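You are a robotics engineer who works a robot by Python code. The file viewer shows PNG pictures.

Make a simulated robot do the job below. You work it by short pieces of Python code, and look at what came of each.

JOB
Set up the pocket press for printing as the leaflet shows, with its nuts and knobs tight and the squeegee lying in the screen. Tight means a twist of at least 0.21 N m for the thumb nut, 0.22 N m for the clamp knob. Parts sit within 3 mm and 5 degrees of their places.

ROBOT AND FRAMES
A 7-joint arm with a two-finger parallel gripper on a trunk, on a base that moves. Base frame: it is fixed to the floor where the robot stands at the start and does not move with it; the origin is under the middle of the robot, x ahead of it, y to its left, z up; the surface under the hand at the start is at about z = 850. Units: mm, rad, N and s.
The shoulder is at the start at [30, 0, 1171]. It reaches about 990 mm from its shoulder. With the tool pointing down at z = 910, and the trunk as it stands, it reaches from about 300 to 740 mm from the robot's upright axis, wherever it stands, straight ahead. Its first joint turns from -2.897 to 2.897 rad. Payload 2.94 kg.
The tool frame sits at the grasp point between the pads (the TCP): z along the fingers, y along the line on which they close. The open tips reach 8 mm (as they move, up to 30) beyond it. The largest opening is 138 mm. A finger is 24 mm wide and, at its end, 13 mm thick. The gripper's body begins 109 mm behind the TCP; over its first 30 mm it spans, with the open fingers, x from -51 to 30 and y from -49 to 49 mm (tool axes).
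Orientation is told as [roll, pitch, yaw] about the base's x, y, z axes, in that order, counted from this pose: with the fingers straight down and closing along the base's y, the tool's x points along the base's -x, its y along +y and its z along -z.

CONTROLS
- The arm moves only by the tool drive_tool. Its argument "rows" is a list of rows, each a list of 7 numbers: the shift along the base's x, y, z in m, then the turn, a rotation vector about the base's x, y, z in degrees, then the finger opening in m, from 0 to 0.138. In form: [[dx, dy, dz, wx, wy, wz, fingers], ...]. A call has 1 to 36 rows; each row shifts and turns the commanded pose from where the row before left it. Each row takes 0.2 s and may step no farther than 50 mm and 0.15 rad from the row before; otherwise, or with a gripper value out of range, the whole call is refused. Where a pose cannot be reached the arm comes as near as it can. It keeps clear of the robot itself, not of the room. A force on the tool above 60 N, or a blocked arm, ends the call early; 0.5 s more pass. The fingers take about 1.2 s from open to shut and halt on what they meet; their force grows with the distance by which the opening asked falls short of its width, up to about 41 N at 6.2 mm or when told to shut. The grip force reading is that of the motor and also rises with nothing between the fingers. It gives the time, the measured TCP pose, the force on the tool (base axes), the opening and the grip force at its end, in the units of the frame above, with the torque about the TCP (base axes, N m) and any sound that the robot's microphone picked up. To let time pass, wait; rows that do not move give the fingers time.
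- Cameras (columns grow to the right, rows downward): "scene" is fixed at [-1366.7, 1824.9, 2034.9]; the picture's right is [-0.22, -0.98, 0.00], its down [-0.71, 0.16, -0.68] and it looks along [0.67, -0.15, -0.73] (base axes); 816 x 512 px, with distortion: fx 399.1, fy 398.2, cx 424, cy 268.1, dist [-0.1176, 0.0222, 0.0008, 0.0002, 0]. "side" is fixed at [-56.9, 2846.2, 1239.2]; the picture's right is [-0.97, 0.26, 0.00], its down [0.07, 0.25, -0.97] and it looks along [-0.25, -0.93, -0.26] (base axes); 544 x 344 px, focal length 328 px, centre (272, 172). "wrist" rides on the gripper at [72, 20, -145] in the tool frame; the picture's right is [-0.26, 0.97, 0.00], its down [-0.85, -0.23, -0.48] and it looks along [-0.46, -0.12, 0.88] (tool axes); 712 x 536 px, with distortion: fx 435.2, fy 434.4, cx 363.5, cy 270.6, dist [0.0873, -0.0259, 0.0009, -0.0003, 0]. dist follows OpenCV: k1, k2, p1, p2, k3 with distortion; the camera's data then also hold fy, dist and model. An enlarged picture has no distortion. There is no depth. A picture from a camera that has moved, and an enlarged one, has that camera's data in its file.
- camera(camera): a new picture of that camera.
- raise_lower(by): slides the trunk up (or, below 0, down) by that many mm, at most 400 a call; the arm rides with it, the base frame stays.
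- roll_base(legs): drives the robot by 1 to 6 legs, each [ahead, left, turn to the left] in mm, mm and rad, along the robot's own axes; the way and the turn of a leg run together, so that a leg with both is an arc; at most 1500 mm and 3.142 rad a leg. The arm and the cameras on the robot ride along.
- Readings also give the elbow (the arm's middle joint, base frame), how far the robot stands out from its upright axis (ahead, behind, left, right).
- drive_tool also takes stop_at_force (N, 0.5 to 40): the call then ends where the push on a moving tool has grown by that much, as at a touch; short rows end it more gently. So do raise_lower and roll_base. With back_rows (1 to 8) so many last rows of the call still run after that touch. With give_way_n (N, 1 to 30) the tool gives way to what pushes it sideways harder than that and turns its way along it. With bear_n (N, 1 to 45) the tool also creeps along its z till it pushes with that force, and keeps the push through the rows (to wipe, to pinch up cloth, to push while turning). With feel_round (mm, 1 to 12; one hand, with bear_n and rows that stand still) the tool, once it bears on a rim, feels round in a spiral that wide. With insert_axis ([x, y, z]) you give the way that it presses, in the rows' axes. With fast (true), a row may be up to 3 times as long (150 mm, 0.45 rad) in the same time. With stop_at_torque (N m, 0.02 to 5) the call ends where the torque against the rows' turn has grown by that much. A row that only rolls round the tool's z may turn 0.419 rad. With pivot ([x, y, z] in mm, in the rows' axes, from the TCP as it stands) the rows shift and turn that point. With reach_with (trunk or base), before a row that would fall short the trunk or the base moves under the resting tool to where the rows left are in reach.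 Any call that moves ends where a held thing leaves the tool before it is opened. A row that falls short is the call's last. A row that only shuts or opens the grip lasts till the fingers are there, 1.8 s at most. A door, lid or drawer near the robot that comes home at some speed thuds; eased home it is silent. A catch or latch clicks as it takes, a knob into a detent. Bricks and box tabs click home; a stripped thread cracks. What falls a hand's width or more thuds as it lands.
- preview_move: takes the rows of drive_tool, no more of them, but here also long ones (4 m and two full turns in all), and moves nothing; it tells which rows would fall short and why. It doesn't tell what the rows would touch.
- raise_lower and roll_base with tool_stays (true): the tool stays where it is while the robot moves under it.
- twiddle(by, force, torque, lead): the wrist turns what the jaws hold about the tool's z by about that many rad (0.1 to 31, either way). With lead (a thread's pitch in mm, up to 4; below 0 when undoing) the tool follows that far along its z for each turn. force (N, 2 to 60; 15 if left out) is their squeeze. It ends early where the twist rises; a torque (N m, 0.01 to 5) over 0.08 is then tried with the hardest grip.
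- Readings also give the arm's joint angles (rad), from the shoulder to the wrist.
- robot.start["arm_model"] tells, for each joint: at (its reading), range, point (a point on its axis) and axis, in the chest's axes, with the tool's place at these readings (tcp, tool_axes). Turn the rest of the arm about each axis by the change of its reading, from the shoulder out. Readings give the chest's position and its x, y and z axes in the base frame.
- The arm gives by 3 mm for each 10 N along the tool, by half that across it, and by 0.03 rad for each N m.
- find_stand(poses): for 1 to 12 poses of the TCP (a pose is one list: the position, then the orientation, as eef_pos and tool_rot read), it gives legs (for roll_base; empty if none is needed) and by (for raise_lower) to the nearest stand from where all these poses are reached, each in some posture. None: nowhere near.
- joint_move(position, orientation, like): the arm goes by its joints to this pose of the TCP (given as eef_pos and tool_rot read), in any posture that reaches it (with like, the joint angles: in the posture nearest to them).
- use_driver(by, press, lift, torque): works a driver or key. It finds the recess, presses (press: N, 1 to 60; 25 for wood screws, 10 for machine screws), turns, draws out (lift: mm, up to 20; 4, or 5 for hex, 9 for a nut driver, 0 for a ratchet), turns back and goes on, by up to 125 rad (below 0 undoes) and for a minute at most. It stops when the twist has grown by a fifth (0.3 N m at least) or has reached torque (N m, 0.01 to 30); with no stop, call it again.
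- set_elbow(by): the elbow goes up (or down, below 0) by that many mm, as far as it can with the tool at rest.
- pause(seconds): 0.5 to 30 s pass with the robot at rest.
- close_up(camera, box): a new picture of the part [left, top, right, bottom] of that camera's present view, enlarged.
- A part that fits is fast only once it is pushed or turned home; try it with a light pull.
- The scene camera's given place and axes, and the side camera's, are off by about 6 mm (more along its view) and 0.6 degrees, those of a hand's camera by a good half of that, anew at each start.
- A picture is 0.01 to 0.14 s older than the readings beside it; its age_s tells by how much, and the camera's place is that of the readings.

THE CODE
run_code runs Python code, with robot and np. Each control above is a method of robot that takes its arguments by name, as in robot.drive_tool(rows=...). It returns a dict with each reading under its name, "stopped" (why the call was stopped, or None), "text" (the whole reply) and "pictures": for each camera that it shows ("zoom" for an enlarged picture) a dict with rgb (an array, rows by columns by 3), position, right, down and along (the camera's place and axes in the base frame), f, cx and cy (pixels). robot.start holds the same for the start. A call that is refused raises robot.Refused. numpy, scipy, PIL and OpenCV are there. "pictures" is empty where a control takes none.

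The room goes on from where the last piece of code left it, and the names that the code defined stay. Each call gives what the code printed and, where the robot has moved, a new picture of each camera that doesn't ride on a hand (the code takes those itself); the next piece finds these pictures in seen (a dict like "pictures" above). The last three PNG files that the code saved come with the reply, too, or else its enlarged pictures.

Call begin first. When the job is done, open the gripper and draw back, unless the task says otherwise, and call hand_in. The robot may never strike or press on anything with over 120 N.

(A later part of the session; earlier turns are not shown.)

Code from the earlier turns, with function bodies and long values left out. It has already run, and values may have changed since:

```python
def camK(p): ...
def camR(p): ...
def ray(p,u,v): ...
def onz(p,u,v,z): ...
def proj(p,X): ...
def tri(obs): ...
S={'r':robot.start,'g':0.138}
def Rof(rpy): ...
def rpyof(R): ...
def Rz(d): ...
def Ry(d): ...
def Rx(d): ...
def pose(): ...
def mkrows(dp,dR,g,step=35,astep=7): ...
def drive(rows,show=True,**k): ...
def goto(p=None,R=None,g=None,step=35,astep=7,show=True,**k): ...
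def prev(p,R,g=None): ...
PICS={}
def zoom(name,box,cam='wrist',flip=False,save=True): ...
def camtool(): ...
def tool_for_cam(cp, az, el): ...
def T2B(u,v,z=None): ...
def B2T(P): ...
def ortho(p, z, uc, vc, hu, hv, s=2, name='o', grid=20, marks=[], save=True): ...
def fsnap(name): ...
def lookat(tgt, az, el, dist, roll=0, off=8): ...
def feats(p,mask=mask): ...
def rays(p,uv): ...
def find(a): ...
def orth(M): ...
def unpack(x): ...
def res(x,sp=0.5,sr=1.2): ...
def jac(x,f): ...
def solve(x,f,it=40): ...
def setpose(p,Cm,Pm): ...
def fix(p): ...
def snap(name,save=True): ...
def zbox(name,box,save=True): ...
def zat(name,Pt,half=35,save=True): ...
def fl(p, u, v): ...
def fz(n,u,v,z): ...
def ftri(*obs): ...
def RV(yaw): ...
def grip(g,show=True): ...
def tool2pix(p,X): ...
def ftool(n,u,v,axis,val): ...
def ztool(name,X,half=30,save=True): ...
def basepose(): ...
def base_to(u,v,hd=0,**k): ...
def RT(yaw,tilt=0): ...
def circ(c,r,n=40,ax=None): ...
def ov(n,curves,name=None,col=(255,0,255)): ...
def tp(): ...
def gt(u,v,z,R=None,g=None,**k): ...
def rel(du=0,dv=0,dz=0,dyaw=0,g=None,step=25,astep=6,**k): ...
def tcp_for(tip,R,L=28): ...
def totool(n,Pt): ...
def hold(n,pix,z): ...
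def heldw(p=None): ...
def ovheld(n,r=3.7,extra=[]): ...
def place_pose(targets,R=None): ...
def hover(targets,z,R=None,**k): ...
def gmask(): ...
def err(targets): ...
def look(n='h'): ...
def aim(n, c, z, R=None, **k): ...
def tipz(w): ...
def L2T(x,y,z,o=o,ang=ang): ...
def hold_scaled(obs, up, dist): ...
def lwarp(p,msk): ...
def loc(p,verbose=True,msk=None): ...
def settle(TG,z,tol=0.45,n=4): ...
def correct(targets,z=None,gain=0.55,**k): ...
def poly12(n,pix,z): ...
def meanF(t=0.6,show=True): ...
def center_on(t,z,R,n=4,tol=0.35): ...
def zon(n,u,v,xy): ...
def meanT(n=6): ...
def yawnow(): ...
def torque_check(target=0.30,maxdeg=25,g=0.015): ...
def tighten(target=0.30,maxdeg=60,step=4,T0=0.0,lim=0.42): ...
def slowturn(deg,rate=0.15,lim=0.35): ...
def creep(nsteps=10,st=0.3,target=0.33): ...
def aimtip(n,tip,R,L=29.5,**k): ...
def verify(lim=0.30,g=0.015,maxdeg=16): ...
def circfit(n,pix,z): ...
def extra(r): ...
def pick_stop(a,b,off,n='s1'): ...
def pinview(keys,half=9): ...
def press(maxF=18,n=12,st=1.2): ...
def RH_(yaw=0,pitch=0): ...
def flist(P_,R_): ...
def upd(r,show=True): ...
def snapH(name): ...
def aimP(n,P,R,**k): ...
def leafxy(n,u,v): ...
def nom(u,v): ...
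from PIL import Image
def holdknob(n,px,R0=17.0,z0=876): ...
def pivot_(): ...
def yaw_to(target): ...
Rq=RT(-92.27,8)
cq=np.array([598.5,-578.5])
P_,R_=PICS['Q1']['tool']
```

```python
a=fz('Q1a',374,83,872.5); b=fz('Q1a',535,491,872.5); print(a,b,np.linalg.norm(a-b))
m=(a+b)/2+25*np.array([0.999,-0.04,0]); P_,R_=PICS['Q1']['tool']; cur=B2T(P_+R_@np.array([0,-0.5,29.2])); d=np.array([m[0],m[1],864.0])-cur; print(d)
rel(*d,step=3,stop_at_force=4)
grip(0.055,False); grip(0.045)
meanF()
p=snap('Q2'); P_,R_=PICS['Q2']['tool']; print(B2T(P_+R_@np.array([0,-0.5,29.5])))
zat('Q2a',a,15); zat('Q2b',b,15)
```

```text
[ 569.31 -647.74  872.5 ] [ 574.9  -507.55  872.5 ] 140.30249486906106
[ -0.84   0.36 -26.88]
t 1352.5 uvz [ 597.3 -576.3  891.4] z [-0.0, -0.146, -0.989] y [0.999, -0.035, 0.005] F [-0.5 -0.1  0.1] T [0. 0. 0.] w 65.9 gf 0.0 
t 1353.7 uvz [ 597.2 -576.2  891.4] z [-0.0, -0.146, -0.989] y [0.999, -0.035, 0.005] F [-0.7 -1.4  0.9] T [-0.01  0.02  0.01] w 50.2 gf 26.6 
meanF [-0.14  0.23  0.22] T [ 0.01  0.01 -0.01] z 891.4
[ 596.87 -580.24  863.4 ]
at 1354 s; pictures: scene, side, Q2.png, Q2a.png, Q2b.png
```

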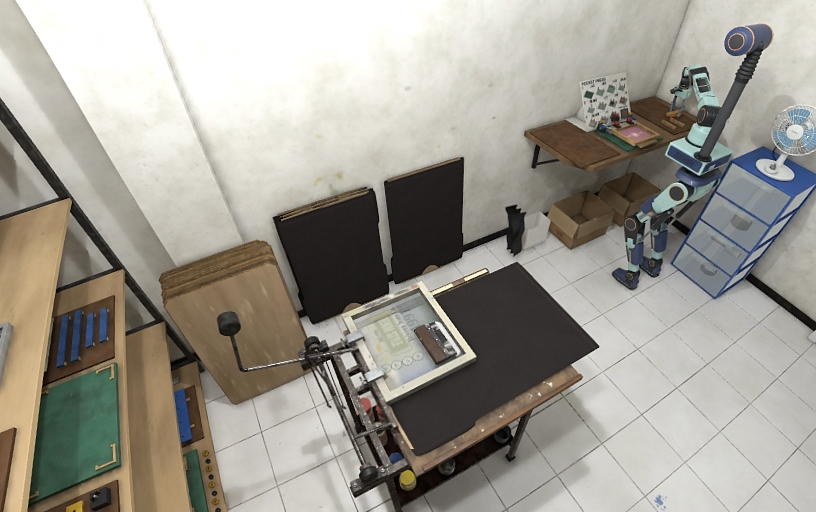

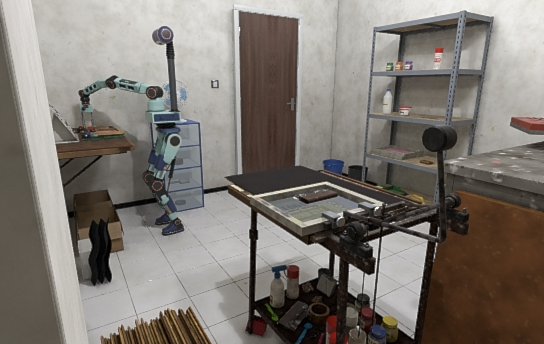

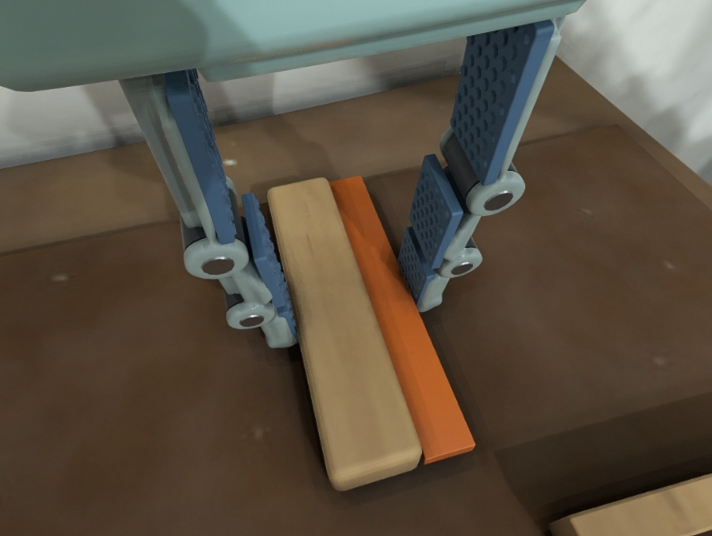

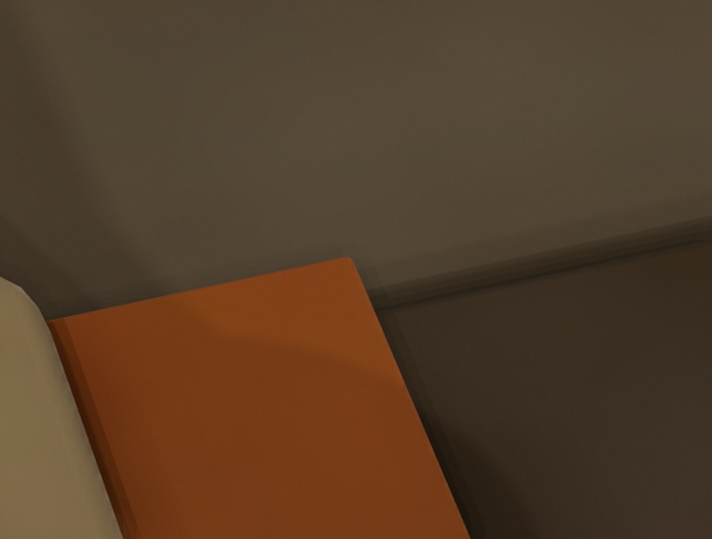

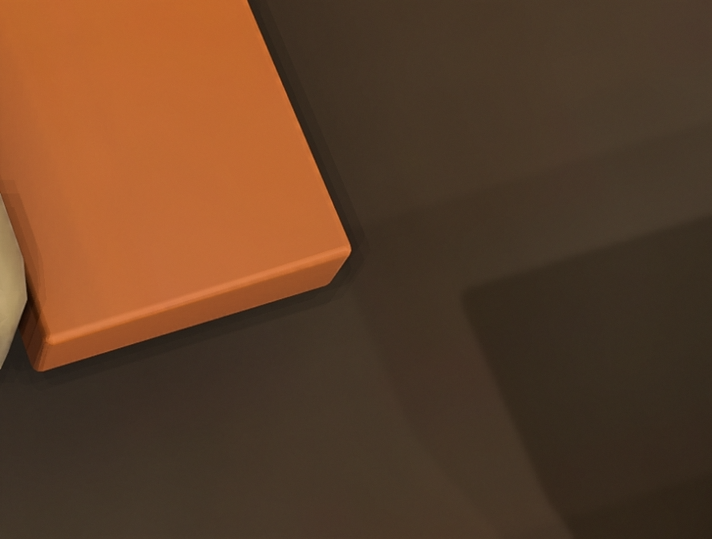

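```python
up=PICS['Q2']['tool'][1][2].copy()
hold_scaled([('Q2a',351,256),('Q2b',352,246)],up,140.0); print(heldw(PICS['Q2']))
rel(dz=20,step=5); meanF()
p=snap('Q3'); ovheld('Q3',r=1.5)
rel(du=-20,dv=20,dz=90,step=20)
gt(540,-400,1010,RT(-20,8),step=25,astep=6)
gt(505,-200,1010,RT(50,8),step=25,astep=6)
TGq=[np.array([526.6,38.8,894.5]),np.array([526.6,-101.2,894.5])]
hover(TGq,975,step=25,astep=6)
look('Q4'); err(TGq); ovheld('Q4',r=1.5)
print(S['r']['joint angles'])
```

```text
held {'pts': array([[-70.01, -25.66,  30.52],
       [ 68.5 , -25.32,  10.12]]), 'up': array([-0.15,  0.  , -0.99])}
(array([[ 569.22, -648.71,  872.48],
       [ 574.53, -508.81,  872.48]]), array([ 0., -0.,  1.]))
t 1355.5 uvz [ 597.2 -575.3  913. ] z [-0.0, -0.146, -0.989] y [0.999, -0.035, 0.005] F [ 0.3 -0.5 -1.4] T [0.02 0.   0.03] w 50.2 gf 25.8 
meanF [ 0.19  0.18 -1.02] T [-0.02  0.01  0.02] z 912.6
t 1357.5 uvz [ 579.9 -555.2 1002. ] z [-0.006, -0.143, -0.99] y [0.999, -0.034, -0.001] F [-0.3  0.1 -0.2] T [-0.01  0.01  0.02] w 50.2 gf 26.4 
t 1360.3 uvz [ 538.5 -397.9 1010.5] z [0.129, -0.045, -0.991] y [0.338, 0.941, 0.001] F [ 0.6  0.1 -0.4] T [ 0.01  0.01 -0.01] w 50.2 gf 26.7 
t 1363.0 uvz [ 504.6 -203.6 1011.5] z [0.091, 0.109, -0.99] y [-0.763, 0.646, 0.001] F [ 0.2  0.1 -0.8] T [-0.   -0.01 -0.01] w 50.2 gf 26.4 
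t 1364.9 uvz [501.6 -34.  994.5] z [0.001, 0.15, -0.989] y [-1.0, 0.002, -0.001] F [-0.3 -0.1 -0.9] T [-0.03 -0.03  0.03] w 50.2 gf 26.8 
loc n 59 d [-0.9  -0.15  0.15] [-0.    0.43  0.52] res 0.03
held at [[525.82, 39.45, 975.41], [525.21, -100.55, 974.68]] err [ 1.09 -0.65] dyaw 0.25 tilt [-0.26 -0.3 ]
[0.538, 0.295, 0.482, 2.187, 0.024, 0.703, -1.662]
at 1365 s; pictures: scene, side, Q3.png, Q4.png
```

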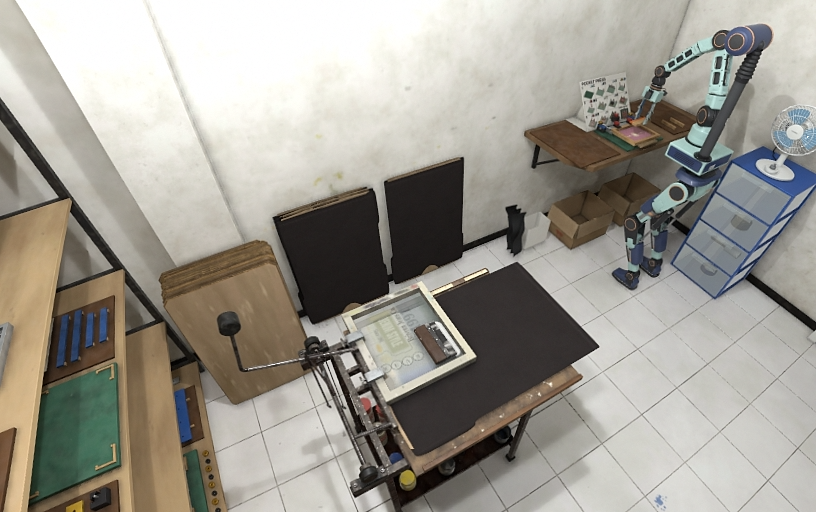

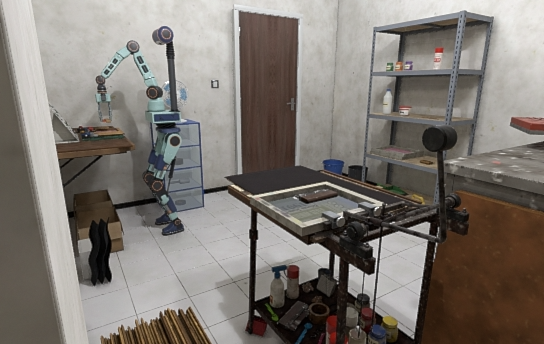

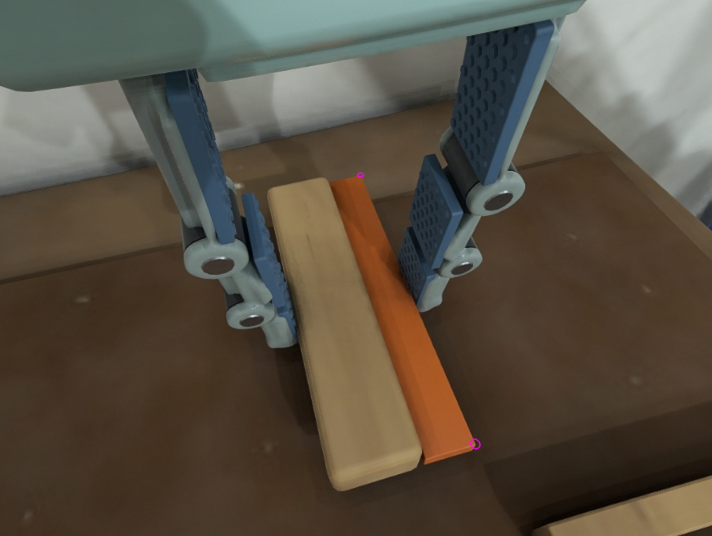

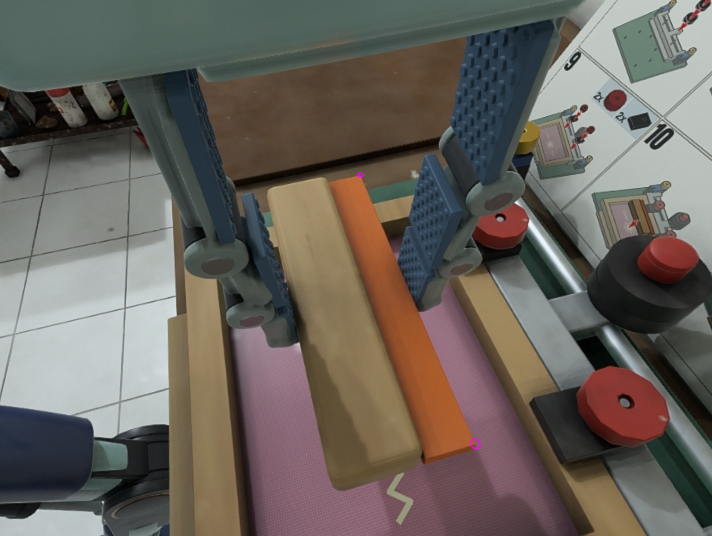

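```python
TGq=[np.array([526.5,38.5,894.5]),np.array([526.5,-101.5,894.5])]
P0_,R0_=S['last']['tool']; P1,R1=place_pose([(t[0],t[1],912) for t in TGq])
drive(mkrows(P1-P0_,R1@R0_.T,S['g'],12,3))
settle(TGq,901,tol=0.5,n=4)
ovheld('h',r=1.5)
meanF()
r=rel(dz=-10,step=0.8,stop_at_force=2.5)
meanF()
look('Q5'); err(TGq); ovheld('Q5',r=1.5)
```

```text
t 1366.4 uvz [502.5 -35.6 931.9] z [-0.006, 0.143, -0.99] y [-1.0, -0.006, 0.005] F [-0.2  0.9 -1.9] T [ 0.03 -0.01  0.  ] w 50.2 gf 26.4 
loc n 20 d [-0.57 -0.35 -0.7 ] [-0.31  0.38  0.03] res 0.04
held at [[526.51, 38.31, 911.44], [526.97, -101.69, 911.73]] err [-0.24  0.19] dyaw -0.19 tilt [0.04 0.12]
loc n 14 d [-0.44 -0.07 -0.38] [-0.13  0.26  0.09] res 0.03
held at [[526.64, 38.82, 900.85], [527.29, -101.18, 901.15]] err [-0.47 -0.32] dyaw -0.26 tilt [-0.02  0.12]
loc n 14 d [-0.42 -0.1  -0.43] [-0.17  0.26  0.08] res 0.02
held at [[526.46, 38.74, 900.88], [527.09, -101.26, 901.2]] err [-0.28 -0.24] dyaw -0.26 tilt [-0.03  0.13]
meanF [-0.14  0.05 -0.98] T [-0.02  0.01 -0.04] z 921.3
t 1370.3 uvz [502.1 -35.9 915.6] z [-0.005, 0.143, -0.99] y [-1.0, -0.006, 0.004] F [-0.3  0.5  1.2] T [-0.01 -0.03  0.02] w 50.2 gf 26.5 STOP
   > stopped in row 9: the force on the tool changed by as much as was asked
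meanF [-0.09  0.12 -0.02] T [ 0.02 -0.02  0.01] z 915.6
loc n 10 d [-0.47  0.08 -0.14] [0.03 0.19 0.19] res 0.04
held at [[526.34, 37.87, 895.37], [526.95, -102.13, 895.57]] err [-0.14  0.63] dyaw -0.25 tilt [-0.01  0.08]
at 1371 s; pictures: scene, side, h.png, Q5.png
```

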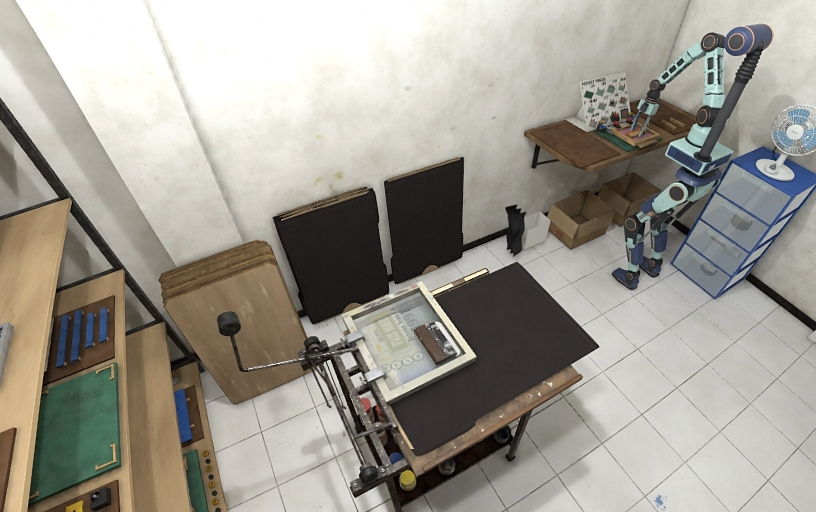

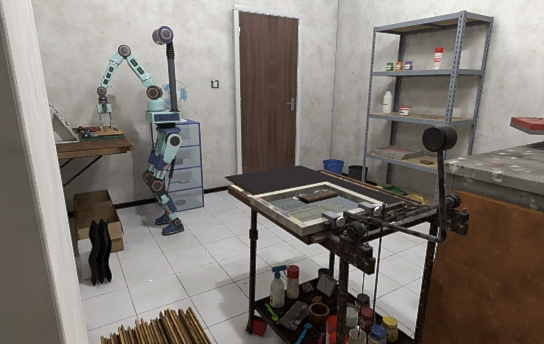

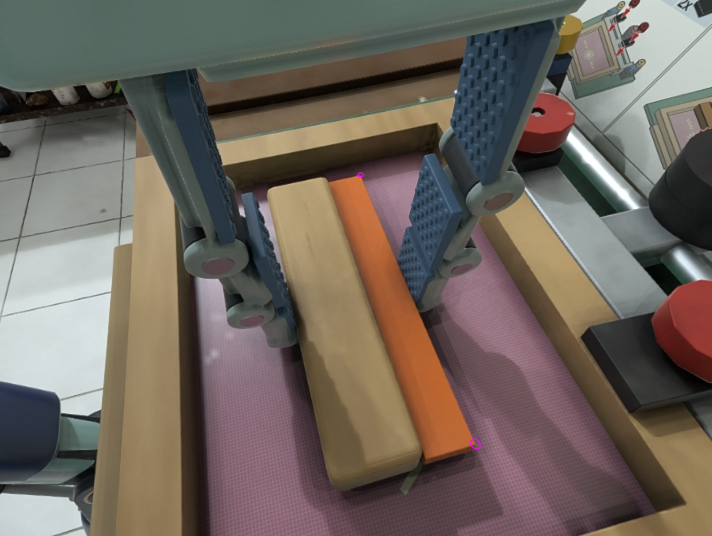

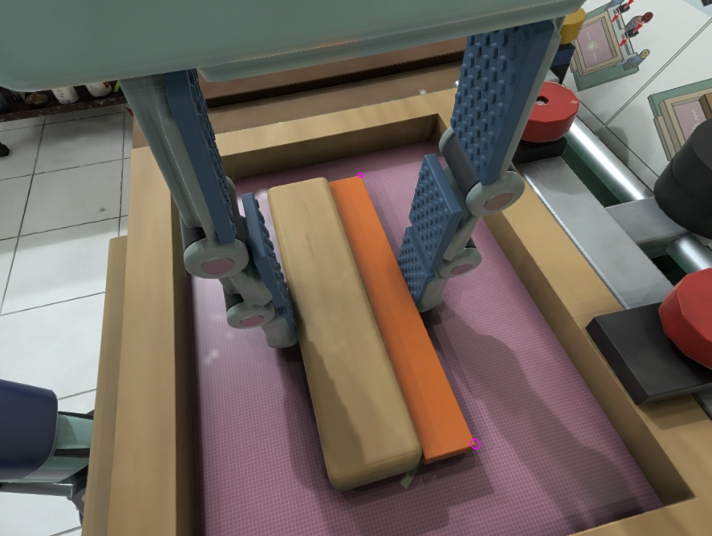

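```python
drive([[0,0,0,0,0,0,0.049],[0,0,0,0,0,0,0.054],[0,0,0,0,0,0,0.060],[0,0,0,0,0,0,0.068],[0,0,0,0,0,0,0.068]])
rel(dz=40,step=8)
rel(dz=70)
gt(500,-31,1060,RT(40,3),g=0.138)
p_,R_=lookat((545,-31,890),0,88,400); print(B2T(p_))
goto(p_,R_,g=0.138)
look('F0'); Image.fromarray(PICS['F0']['rgb'][::-1,::-1]).save('F0.png')
_=ortho(PICS['F0'],900,545,-31,165,185,s=2.6,name='o',grid=20)
```

```text
t 1372.4 uvz [502.7 -35.9 915.4] z [-0.006, 0.141, -0.99] y [-1.0, -0.006, 0.005] F [ 0.2 -0.3  0.8] T [ 0.03 -0.02  0.04] w 68.0 gf 0.2 
t 1373.8 uvz [503.1 -35.5 956.3] z [-0.006, 0.141, -0.99] y [-1.0, -0.006, 0.005] F [ 0.2 -0.9  0.4] T [-0.03 -0.01 -0.03] w 68.0 gf 0.0 
t 1374.9 uvz [ 501.6  -34.4 1026.6] z [-0.009, 0.142, -0.99] y [-1.0, -0.007, 0.008] F [-0.   0.3 -0.2] T [-0.03 -0.    0.02] w 68.0 gf 0.0 
t 1377.0 uvz [ 499.6  -32.5 1060. ] z [0.04, 0.035, -0.999] y [-0.639, 0.77, 0.001] F [-0.1  0.6  0.6] T [-0.04  0.01 -0.02] w 138.2 gf 0.0 
[ 556.86  -31.16 1129.7 ]
t 1378.4 uvz [ 557.9  -30.1 1128.5] z [-0.318, -0.004, -0.948] y [-0.253, 0.964, 0.081] F [0.8 0.3 0. ] T [ 0.01  0.02 -0.01] w 138.2 gf 0.1 
loc n 152 d [-0.24  0.07 -0.06] [ 0.54  0.37 -0.22] res 0.04
at 1378 s; pictures: scene, side, F0.png, o.png
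```

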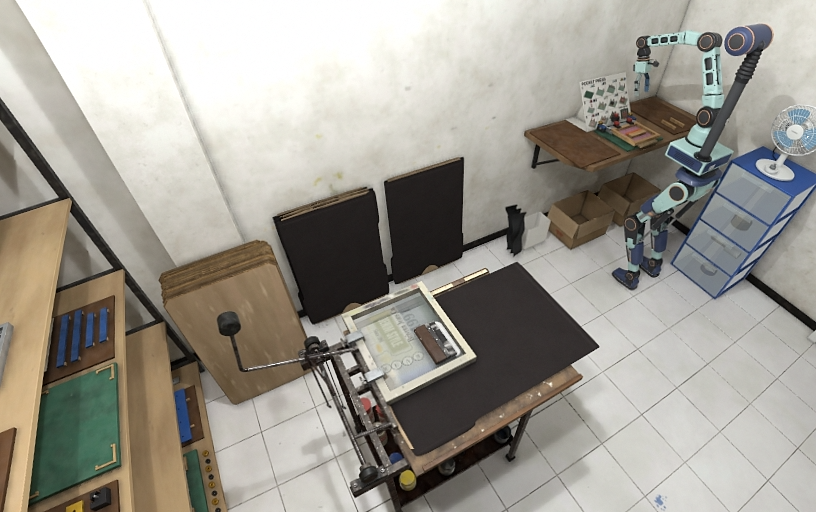

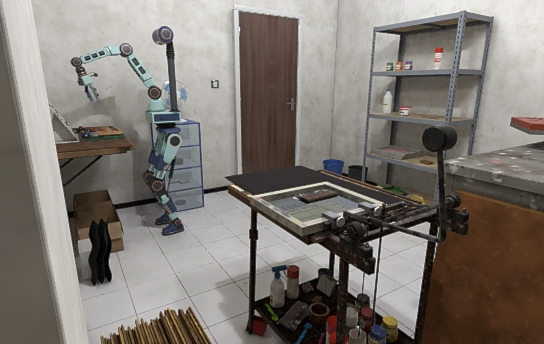

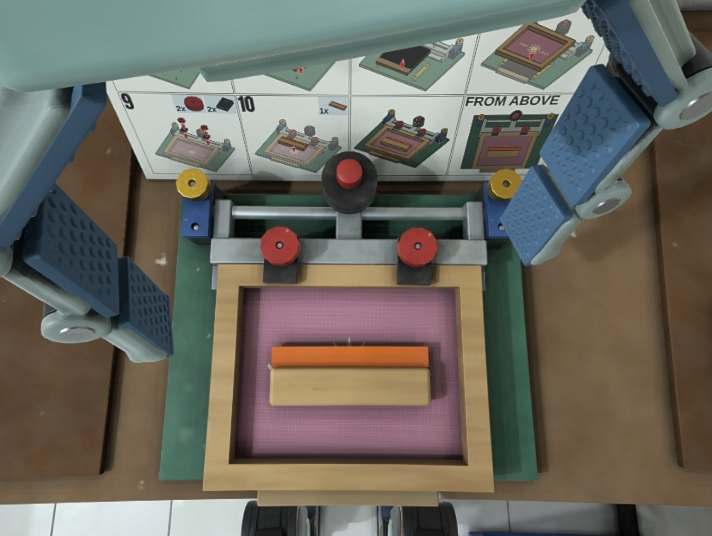

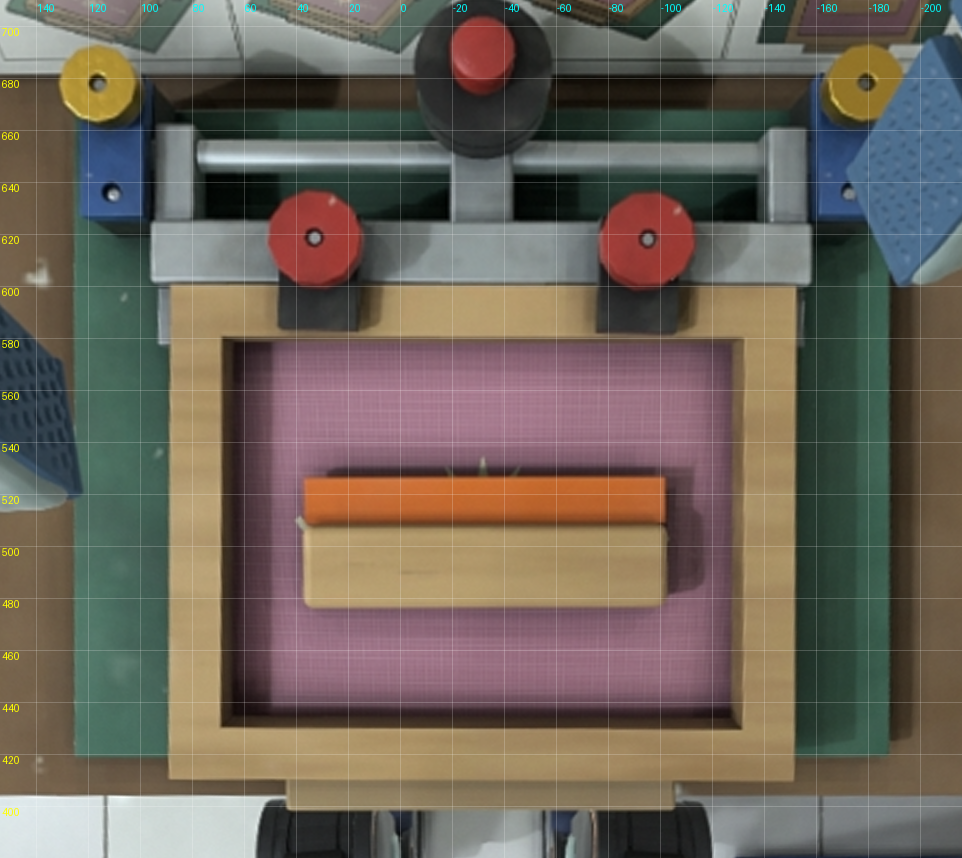

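```python
zat('F0a',(505,-31,895),110,save=False)
_=ortho(PICS['F0a'],895.3,505,-31.2,45,90,s=5.5,name='oa',grid=10,marks=[(526.6,38.8),(526.6,-101.2)])
zat('F0b',(610,-31,910),75,save=False)
_=ortho(PICS['F0b'],908.3,605,-31.2,35,95,s=5.2,name='ob',grid=10,marks=[(582.6,44.4),(582.6,14.4),(582.6,-76.15),(582.6,-106.15)])
p_,R_=lookat((545,-31,890),25,40,400); print(B2T(p_))
r=prev(p_,R_)
```

```text
[ 390.82 -103.07 1059.21]
would fall short: row 6, 7 (row 6: joint 4 at its end (1 is at the shoulder); short by 5.0 mm and 0.017 rad; the last pose is in reach with the trunk moved by -100.0 mm; with reach_with the robot looks for a place from which the rows are in reach)
at 1378 s; pictures: scene, side, oa.png, ob.png
```

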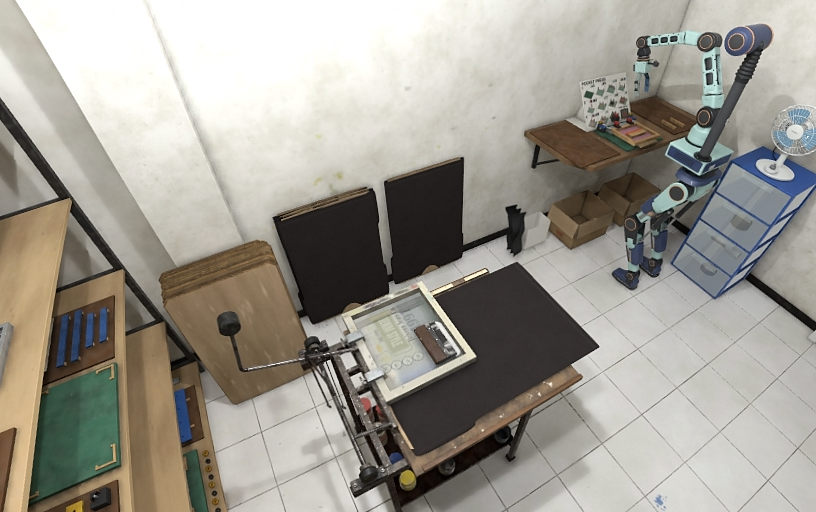

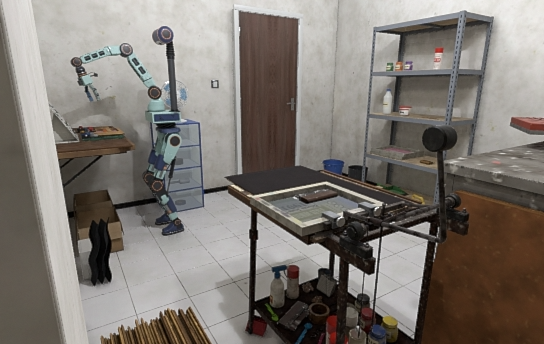

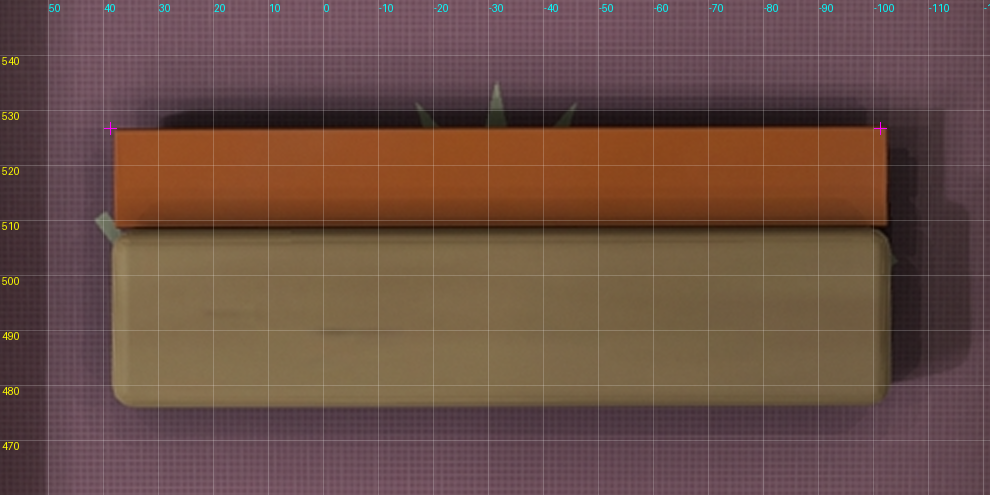

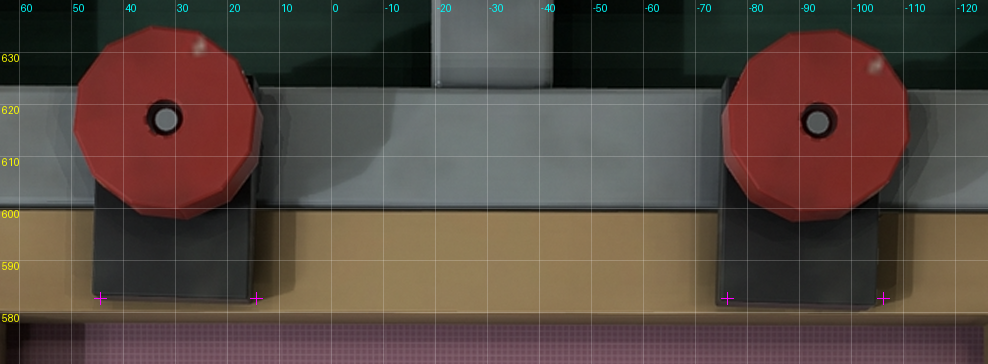

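```python
p_,R_=lookat((560,-31,890),-50,42,400); print(B2T(p_))
r=prev(p_,R_)
if 'every row' in r['text']:
    goto(p_,R_,g=0.138)
    p=snap('F1'); zat('F1a',(560,-31,890),130)
```

```text
[ 454.34   94.67 1065.05]
every row is in reach
t 1380.8 uvz [ 455.1   94.5 1065.6] z [0.305, -0.354, -0.884] y [0.585, 0.802, -0.119] F [-0.6 -0.1 -0.1] T [ 0.02 -0.01 -0.02] w 138.2 gf 0.1
at 1381 s; pictures: scene, side, F1.png, F1a.png
```

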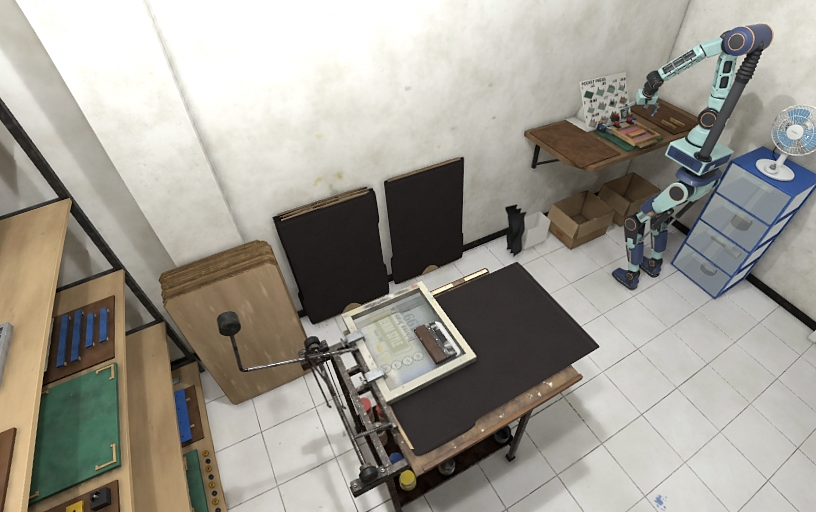

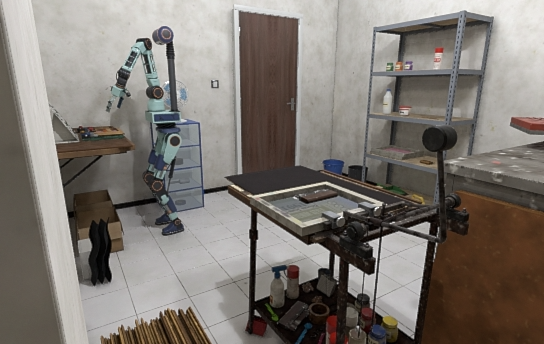

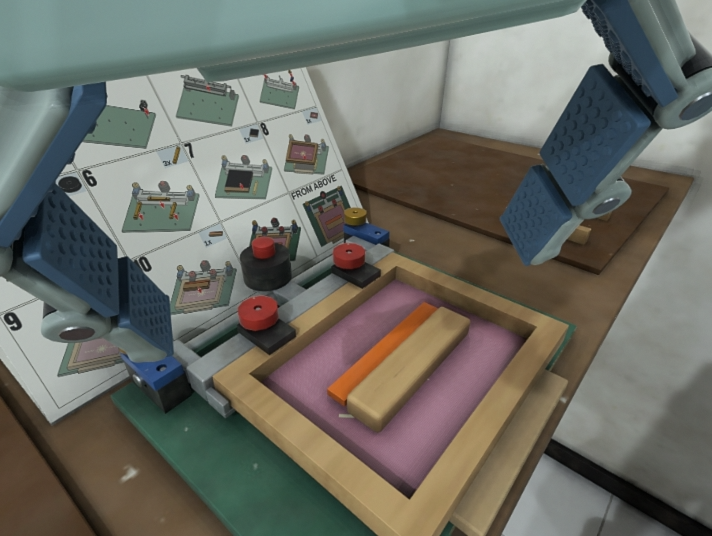

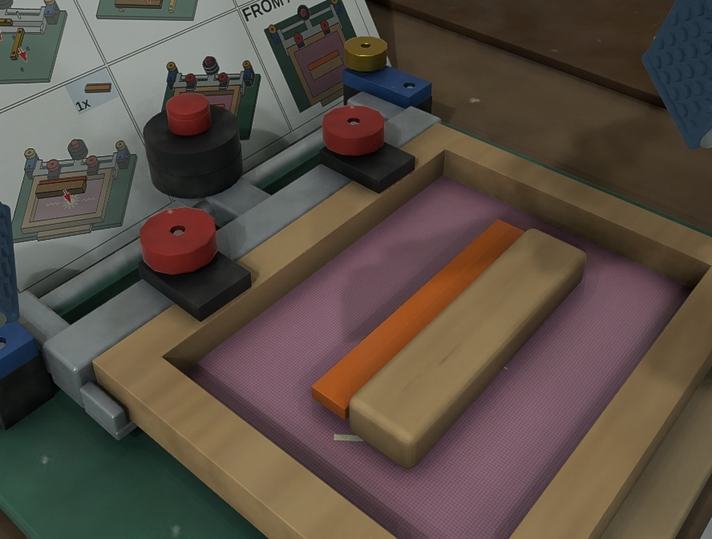

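```python
gt(470,60,1170,RT(0,0),g=0.138)
upd(robot.pause(seconds=3))
p=snap('F2')
z_=zoom('Fs',[510,50,730,190],cam='scene')
```

```text
t 1384.1 uvz [ 468.8   58.9 1171.2] z [-0.003, -0.002, -1.0] y [-0.003, 1.0, -0.002] F [ 0.5 -0.3 -0.5] T [-0.01  0.   -0.02] w 138.2 gf 0.1 
t 1387.1 uvz [ 468.9   59.  1170.8] z [-0.003, -0.005, -1.0] y [0.0, 1.0, -0.005] F [-0.3 -1.3 -0.7] T [ 0.01 -0.01  0.  ] w 138.2 gf 0.1
at 1387 s; pictures: scene, side, F2.png, Fs.png
```

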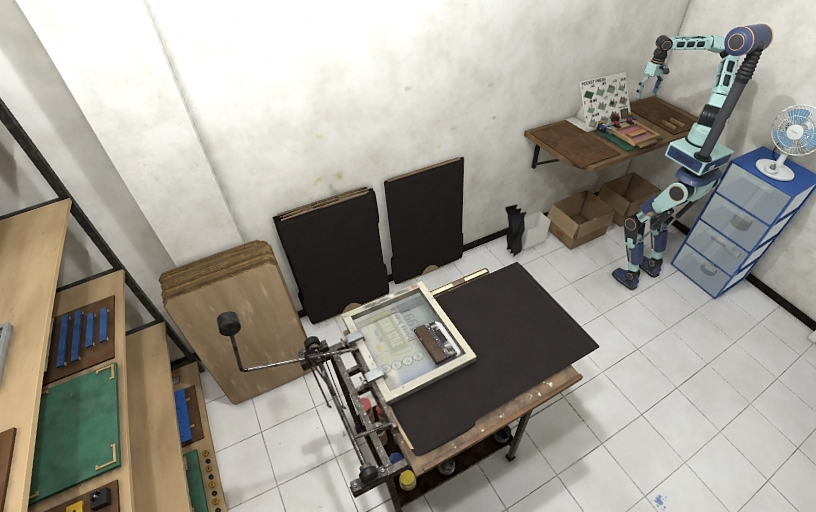

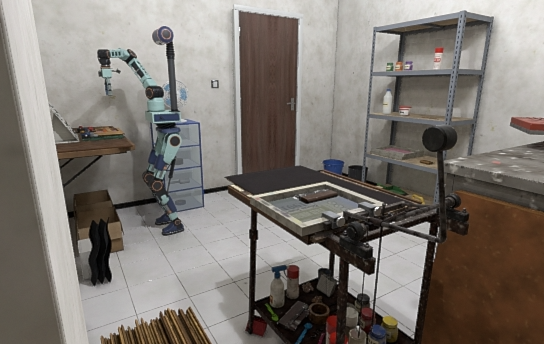

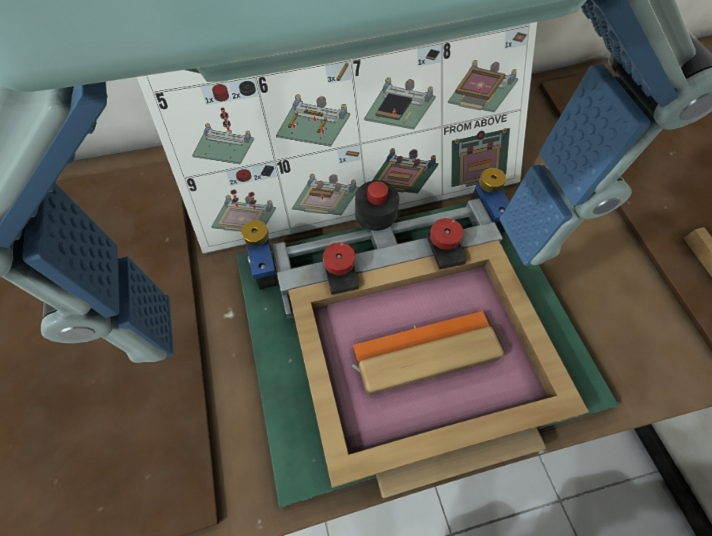

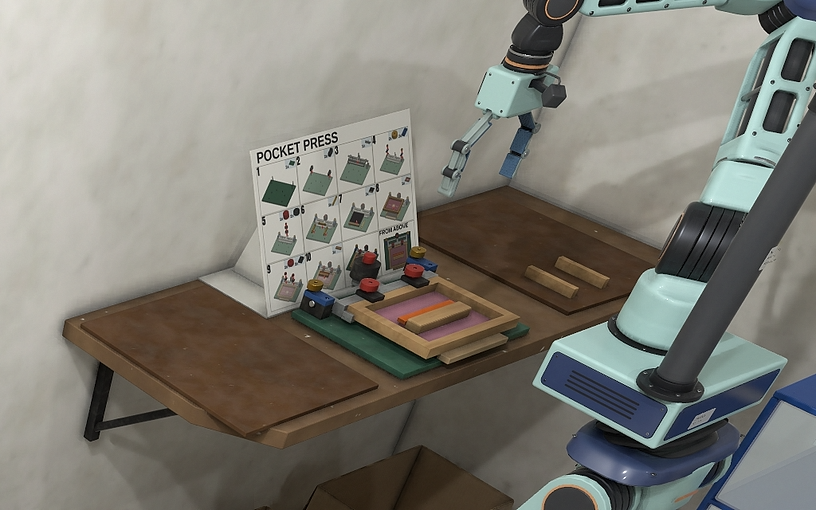

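Request:
hand_in()

```text
Handed in.
```

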